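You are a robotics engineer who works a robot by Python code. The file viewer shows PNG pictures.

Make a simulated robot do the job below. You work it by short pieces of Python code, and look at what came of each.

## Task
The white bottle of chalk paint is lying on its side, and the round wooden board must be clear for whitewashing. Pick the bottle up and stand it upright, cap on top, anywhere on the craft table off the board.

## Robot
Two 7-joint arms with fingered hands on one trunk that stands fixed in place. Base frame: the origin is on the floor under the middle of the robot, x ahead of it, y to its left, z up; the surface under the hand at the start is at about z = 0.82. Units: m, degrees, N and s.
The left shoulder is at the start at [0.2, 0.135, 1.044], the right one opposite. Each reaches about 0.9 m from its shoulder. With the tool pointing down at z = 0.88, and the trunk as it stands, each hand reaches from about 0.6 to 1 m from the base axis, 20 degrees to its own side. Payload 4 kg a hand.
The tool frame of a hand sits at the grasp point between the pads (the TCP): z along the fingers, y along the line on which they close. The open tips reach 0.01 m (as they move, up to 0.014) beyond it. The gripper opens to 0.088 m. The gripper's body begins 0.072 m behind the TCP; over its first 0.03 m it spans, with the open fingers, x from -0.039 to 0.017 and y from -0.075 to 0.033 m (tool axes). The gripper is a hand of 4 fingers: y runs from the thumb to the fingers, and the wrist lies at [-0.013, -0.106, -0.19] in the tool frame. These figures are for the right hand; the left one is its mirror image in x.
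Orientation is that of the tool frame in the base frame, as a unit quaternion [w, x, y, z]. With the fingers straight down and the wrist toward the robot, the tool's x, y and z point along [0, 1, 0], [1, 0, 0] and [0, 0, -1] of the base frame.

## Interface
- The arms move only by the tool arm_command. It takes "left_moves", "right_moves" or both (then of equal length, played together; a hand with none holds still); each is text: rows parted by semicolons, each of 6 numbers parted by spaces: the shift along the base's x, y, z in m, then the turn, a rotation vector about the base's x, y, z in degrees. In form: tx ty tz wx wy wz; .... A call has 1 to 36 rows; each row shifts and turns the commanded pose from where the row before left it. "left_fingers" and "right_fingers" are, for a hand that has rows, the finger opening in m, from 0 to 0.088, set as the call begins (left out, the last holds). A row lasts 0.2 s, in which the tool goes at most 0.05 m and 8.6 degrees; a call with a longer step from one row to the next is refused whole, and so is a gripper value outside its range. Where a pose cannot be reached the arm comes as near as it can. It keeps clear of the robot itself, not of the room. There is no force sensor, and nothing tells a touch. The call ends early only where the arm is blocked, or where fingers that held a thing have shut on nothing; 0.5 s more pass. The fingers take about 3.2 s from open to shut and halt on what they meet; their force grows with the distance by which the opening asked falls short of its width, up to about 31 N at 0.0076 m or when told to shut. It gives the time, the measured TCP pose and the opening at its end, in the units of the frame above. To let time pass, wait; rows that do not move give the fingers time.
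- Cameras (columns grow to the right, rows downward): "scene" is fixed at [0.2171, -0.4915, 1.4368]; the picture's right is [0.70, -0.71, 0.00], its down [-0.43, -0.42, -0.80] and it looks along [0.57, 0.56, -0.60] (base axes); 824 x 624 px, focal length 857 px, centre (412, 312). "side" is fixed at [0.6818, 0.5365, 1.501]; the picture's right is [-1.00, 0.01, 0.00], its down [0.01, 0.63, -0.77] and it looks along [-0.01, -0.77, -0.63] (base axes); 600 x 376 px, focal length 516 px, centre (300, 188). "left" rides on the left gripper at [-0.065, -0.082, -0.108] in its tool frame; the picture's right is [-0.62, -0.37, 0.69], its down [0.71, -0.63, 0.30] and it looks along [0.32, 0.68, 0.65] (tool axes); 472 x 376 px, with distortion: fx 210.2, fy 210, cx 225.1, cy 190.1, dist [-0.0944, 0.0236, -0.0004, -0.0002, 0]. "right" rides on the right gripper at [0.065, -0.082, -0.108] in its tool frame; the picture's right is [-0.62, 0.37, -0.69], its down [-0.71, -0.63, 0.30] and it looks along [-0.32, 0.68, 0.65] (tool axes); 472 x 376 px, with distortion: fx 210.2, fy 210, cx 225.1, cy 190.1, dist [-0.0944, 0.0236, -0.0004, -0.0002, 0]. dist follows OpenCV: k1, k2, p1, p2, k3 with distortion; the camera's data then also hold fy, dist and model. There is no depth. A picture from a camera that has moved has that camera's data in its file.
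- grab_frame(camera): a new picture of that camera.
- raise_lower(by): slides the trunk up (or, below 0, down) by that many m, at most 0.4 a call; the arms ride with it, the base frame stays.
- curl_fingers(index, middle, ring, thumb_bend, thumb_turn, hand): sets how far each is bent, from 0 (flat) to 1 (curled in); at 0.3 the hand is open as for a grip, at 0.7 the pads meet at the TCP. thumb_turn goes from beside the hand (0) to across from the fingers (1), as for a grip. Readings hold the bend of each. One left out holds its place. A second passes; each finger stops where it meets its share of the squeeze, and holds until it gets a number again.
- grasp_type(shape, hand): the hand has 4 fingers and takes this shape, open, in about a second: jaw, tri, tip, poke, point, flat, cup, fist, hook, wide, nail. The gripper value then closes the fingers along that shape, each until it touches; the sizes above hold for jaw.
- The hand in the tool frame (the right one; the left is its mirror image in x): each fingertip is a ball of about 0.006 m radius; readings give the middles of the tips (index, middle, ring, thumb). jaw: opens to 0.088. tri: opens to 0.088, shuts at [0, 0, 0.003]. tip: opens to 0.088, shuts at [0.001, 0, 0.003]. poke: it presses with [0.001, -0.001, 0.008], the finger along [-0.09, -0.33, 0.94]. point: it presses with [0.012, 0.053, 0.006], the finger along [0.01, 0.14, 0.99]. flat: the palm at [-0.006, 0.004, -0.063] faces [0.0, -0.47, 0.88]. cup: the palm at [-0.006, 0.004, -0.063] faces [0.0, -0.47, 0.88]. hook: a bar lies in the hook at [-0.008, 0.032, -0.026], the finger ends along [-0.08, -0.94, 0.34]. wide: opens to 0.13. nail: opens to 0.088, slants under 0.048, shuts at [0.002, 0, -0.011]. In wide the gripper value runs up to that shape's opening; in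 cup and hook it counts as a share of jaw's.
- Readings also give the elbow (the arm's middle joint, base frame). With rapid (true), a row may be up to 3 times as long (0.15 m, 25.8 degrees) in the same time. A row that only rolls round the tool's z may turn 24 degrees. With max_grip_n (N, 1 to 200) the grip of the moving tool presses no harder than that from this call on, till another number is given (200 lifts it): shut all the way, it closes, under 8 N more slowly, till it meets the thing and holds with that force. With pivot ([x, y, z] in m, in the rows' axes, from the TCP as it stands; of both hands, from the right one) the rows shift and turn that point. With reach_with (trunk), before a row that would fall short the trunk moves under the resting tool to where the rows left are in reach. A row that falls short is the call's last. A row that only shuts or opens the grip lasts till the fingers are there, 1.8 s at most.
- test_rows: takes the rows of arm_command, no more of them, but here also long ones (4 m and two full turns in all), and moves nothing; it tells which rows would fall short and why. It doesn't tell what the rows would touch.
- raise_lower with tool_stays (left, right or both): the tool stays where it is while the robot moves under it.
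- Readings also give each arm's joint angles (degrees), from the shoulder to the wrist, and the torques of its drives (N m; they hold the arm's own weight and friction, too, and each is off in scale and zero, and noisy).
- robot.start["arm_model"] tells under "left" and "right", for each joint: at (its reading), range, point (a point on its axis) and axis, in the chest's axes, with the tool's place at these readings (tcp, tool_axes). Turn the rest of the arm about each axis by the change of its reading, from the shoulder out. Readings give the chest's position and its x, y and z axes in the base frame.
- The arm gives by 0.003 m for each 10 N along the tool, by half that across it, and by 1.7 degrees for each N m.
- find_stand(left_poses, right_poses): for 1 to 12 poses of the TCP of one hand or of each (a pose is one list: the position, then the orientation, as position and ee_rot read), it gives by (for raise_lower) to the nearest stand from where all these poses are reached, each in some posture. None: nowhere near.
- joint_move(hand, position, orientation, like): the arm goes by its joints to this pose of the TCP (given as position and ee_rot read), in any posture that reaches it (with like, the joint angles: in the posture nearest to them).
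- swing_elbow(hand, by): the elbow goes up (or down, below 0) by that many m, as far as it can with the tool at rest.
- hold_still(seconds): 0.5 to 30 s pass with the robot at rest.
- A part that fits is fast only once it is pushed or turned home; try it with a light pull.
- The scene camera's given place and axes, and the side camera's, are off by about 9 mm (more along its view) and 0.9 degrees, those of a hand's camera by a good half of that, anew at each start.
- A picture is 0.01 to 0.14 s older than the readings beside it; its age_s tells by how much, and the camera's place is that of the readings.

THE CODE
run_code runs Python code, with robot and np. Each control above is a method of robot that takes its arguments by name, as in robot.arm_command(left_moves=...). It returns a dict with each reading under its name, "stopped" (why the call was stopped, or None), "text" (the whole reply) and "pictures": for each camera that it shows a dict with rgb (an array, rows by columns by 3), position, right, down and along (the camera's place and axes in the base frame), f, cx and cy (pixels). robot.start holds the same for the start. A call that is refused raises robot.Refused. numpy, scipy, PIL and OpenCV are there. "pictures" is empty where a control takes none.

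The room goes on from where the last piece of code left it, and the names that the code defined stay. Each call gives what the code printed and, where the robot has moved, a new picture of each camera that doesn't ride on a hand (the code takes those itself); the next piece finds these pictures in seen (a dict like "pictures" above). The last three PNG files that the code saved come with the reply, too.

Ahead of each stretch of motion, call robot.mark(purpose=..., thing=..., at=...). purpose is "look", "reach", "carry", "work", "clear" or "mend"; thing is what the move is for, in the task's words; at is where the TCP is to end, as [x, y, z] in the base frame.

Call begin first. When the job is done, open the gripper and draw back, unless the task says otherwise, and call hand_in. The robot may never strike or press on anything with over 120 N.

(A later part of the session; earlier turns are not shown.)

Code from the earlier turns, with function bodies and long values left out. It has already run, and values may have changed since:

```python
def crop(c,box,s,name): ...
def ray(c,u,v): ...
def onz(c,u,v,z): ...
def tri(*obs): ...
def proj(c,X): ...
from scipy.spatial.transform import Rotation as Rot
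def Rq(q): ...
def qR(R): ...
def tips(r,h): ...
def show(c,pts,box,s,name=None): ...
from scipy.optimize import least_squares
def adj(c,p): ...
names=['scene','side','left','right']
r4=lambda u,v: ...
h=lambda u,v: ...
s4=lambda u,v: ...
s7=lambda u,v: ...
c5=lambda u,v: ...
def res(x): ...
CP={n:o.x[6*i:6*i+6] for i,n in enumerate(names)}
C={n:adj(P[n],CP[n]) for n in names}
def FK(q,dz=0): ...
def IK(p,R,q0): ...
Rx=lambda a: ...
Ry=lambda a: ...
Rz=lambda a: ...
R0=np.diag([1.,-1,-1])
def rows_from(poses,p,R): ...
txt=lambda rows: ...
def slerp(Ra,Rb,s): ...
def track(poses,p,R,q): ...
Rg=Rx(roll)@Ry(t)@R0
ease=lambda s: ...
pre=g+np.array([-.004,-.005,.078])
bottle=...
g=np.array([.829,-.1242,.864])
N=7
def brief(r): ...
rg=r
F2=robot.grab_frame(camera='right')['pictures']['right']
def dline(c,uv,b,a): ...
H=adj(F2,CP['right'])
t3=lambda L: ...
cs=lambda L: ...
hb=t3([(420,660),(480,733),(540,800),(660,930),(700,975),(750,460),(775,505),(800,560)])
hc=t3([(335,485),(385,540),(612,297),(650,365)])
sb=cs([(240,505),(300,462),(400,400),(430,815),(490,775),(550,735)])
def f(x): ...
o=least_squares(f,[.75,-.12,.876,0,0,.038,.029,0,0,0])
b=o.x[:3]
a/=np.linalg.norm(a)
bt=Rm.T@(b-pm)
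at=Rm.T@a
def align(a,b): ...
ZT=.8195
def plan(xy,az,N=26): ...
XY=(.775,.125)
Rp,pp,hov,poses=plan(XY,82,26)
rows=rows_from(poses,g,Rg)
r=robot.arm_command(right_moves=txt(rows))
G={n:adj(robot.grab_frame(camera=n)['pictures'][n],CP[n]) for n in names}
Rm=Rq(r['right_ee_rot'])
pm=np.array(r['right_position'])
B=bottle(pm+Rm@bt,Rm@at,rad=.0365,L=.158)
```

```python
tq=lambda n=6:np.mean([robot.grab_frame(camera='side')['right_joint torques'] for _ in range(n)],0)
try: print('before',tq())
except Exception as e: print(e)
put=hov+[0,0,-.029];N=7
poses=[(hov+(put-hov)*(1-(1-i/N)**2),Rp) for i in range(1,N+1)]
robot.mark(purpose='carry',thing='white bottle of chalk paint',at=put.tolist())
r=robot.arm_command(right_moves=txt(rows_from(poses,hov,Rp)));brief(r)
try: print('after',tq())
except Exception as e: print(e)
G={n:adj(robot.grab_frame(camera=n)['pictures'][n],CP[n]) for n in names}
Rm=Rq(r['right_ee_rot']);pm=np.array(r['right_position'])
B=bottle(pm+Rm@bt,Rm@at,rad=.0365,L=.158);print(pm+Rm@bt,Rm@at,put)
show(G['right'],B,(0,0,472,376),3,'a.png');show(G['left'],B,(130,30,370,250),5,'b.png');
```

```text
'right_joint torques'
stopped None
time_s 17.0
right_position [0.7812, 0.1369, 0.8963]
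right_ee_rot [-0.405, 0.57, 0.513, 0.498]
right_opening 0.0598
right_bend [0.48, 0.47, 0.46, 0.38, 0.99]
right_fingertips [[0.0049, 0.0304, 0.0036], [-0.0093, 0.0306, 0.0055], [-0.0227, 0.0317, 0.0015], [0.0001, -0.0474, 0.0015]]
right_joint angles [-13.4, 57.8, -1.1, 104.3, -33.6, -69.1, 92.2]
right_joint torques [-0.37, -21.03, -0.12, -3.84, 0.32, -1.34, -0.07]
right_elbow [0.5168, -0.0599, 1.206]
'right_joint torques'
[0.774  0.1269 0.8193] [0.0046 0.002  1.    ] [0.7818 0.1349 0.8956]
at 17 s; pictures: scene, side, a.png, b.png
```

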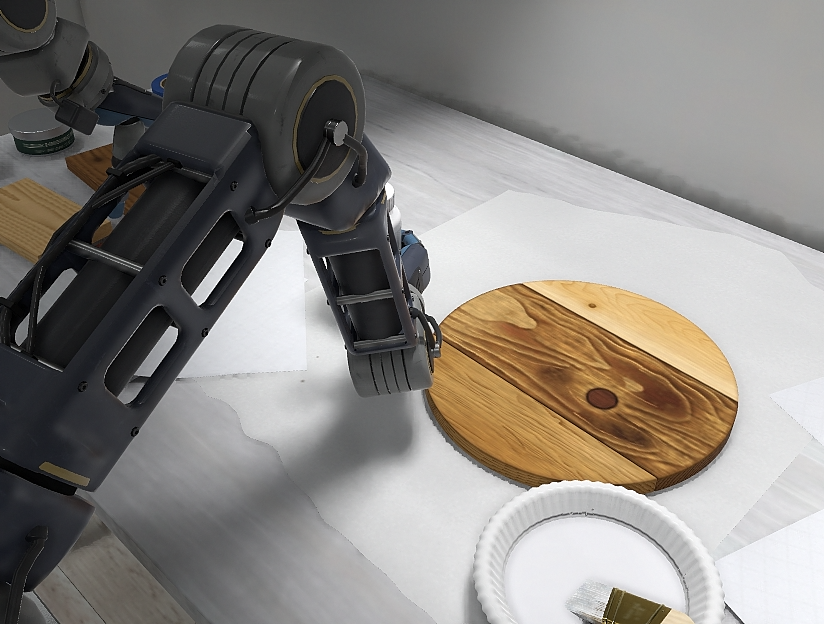

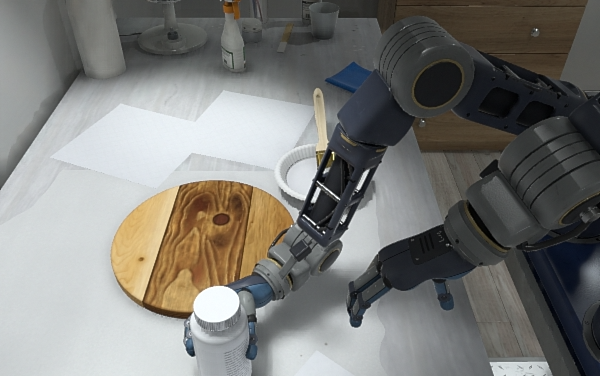

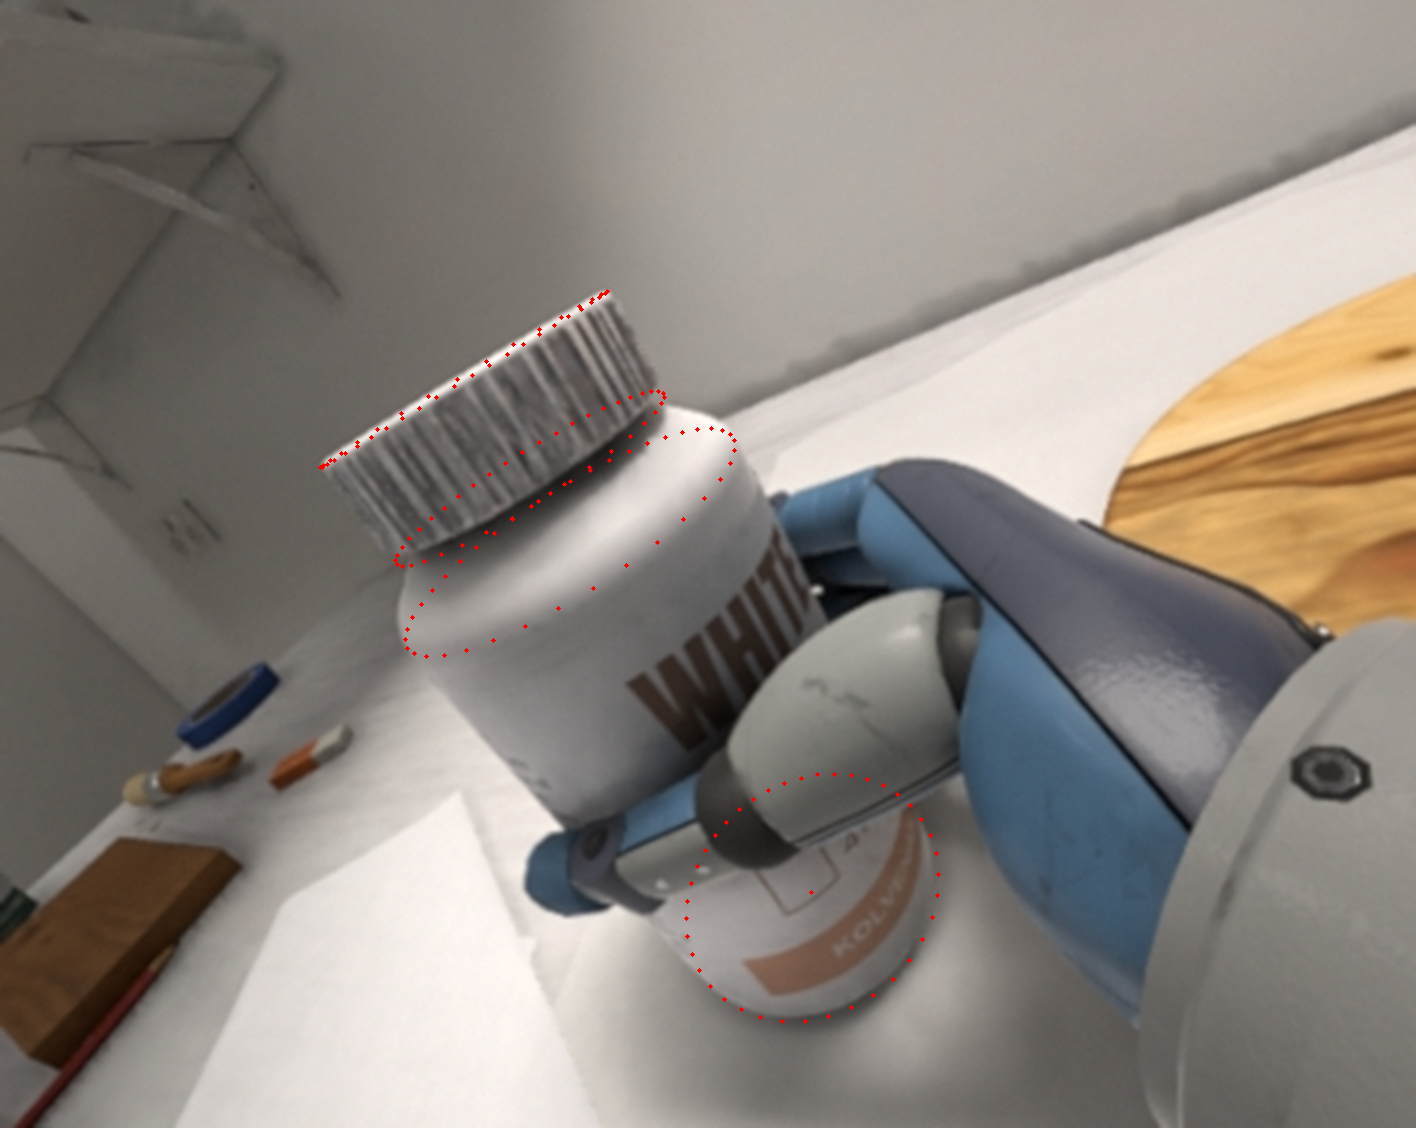

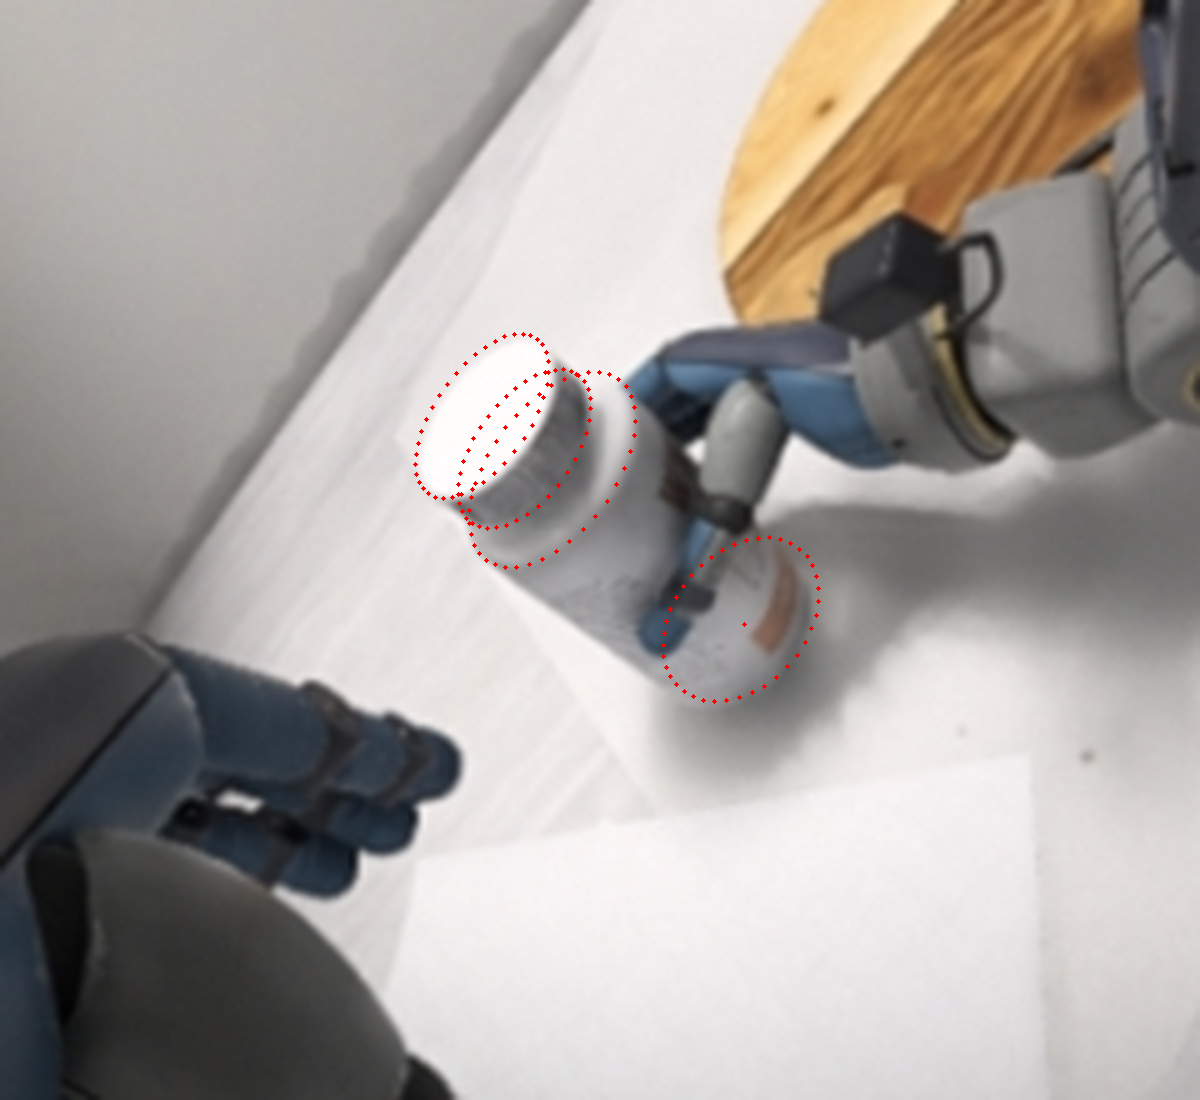

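```python
z=Rp[:,2];y=Rp[:,1]
end=put-z*.135+[-.045,0,.085]
c1=put-z*.07-y*.004;c2=put-z*.115+[-.008,0,.015]
N=11;poses=[]
for i in range(1,N+1):
    s=ease(i/N);poses.append(((1-s)**3*put+3*(1-s)**2*s*c1+3*(1-s)*s*s*c2+s**3*end,Rp))
rows=rows_from(poses,put,Rp)
print([[round(np.linalg.norm((p+Rp@np.array(t_))[:2]-[.775,.127])-.037-.007,3) for t_ in ([0,-.064,-.007],[0,.064,-.006])] for p,_ in poses])
tr=robot.test_rows(right_moves=txt(rows))['text'];print(tr,end)
robot.mark(purpose='clear',thing='white bottle of chalk paint',at=end.tolist())
r=robot.arm_command(right_moves='0 0 0 0 0 0',right_fingers=.116);brief(r)
if tr.startswith('every row') and r['right_opening']>.1:
    r=robot.arm_command(right_moves=txt(rows));brief(r)
G={n:adj(robot.grab_frame(camera=n)['pictures'][n],CP[n]) for n in names}
B=bottle(np.array([.774,.127,.8195]),[0,0,1],rad=.0365,L=.158)
show(G['right'],B,(0,0,472,376),2,'a.png');show(G['left'],B,(130,30,370,250),4,'b.png');
```

```text
[[np.float64(0.015), np.float64(0.025)], [np.float64(0.018), np.float64(0.026)], [np.float64(0.026), np.float64(0.03)], [np.float64(0.039), np.float64(0.039)], [np.float64(0.056), np.float64(0.052)], [np.float64(0.074), np.float64(0.064)], [np.float64(0.091), np.float64(0.075)], [np.float64(0.106), np.float64(0.083)], [np.float64(0.117), np.float64(0.089)], [np.float64(0.125), np.float64(0.093)], [np.float64(0.128), np.float64(0.094)]]
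every row is in reach
right fingertips at the last pose, as now bent (base frame): [[0.747, 0.005, 1.01], [0.747, 0.004, 0.996], [0.749, -0.003, 0.983], [0.671, 0.013, 1.001]] [0.717  0.0035 1.004 ]
stopped None
time_s 18.4
right_position [0.7814, 0.1364, 0.8961]
right_ee_rot [-0.405, 0.57, 0.513, 0.498]
right_opening 0.1168
right_bend [0.2, 0.21, 0.19, 0.0, 1.0]
right_fingertips [[0.0052, 0.0642, -0.0065], [-0.0089, 0.0639, -0.0064], [-0.0227, 0.0643, -0.0077], [0.0002, -0.0653, -0.0071]]
right_joint angles [-13.3, 57.7, -1.1, 104.3, -33.6, -68.9, 92.3]
right_joint torques [-0.22, -19.28, -0.59, -3.31, 0.08, -0.82, -0.11]
right_elbow [0.5168, -0.0599, 1.206]
stopped None
time_s 20.9
right_position [0.7175, 0.0049, 1.0033]
right_ee_rot [-0.405, 0.568, 0.512, 0.501]
right_opening 0.1166
right_bend [0.2, 0.21, 0.18, 0.0, 1.0]
right_fingertips [[0.0052, 0.0642, -0.0065], [-0.0089, 0.0639, -0.0064], [-0.0237, 0.064, -0.0091], [0.0002, -0.0653, -0.0071]]
right_joint angles [-2.0, 37.4, -8.3, 124.2, -50.8, -75.7, 99.4]
right_joint torques [0.0, -16.16, -0.97, -3.57, 0.09, -0.71, -0.08]
right_elbow [0.4491, -0.1304, 1.3066]
at 21 s; pictures: scene, side, a.png, b.png
```

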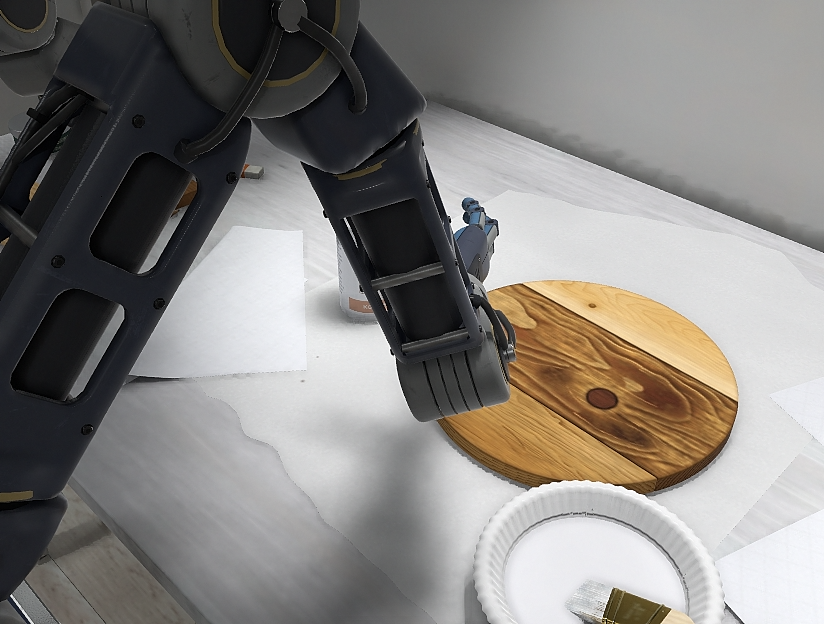

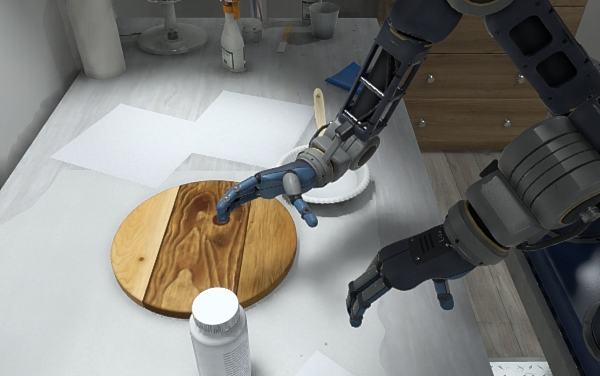

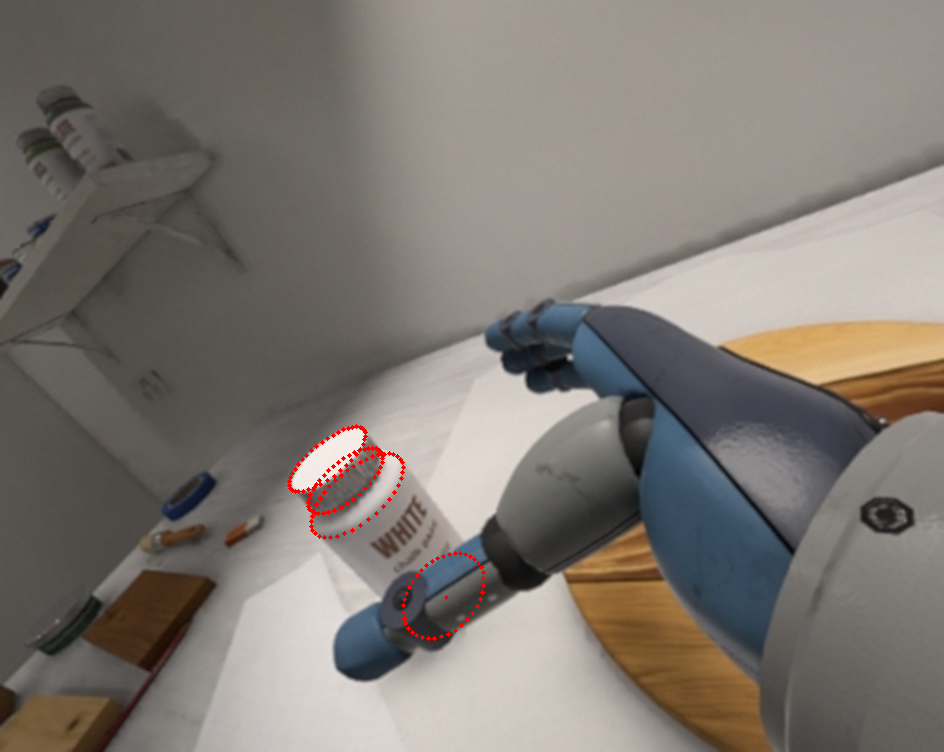

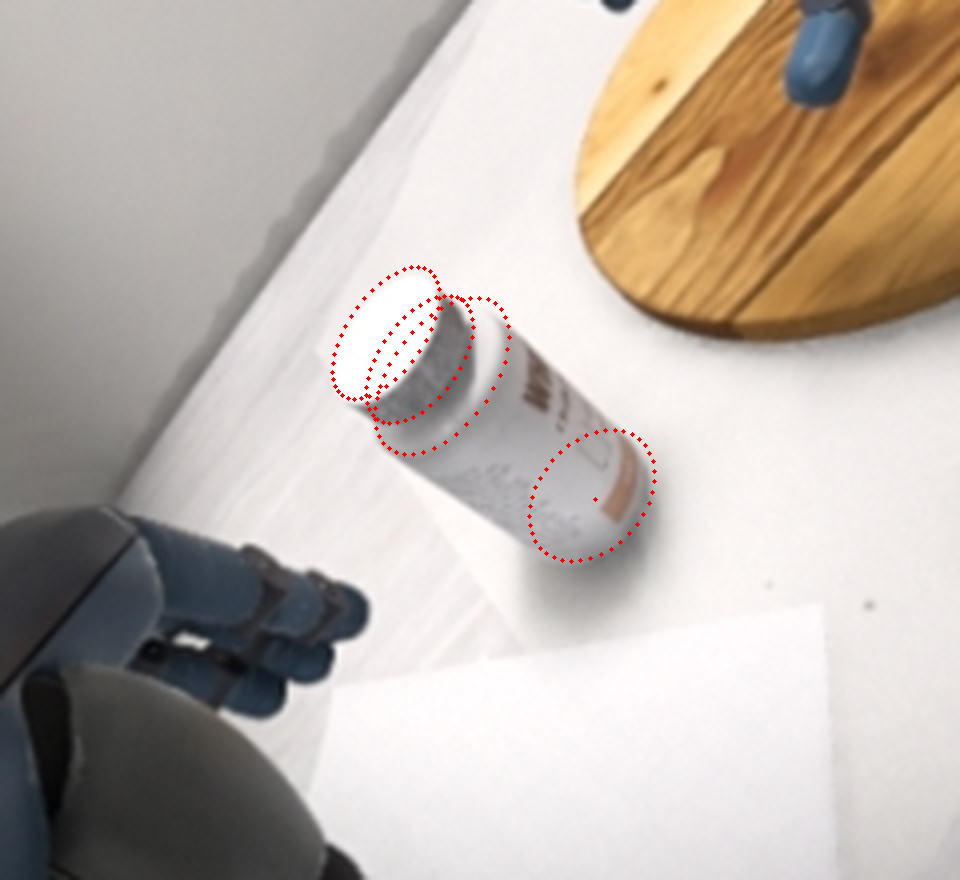

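Request:
hand_in()

```text
Handed in.
```

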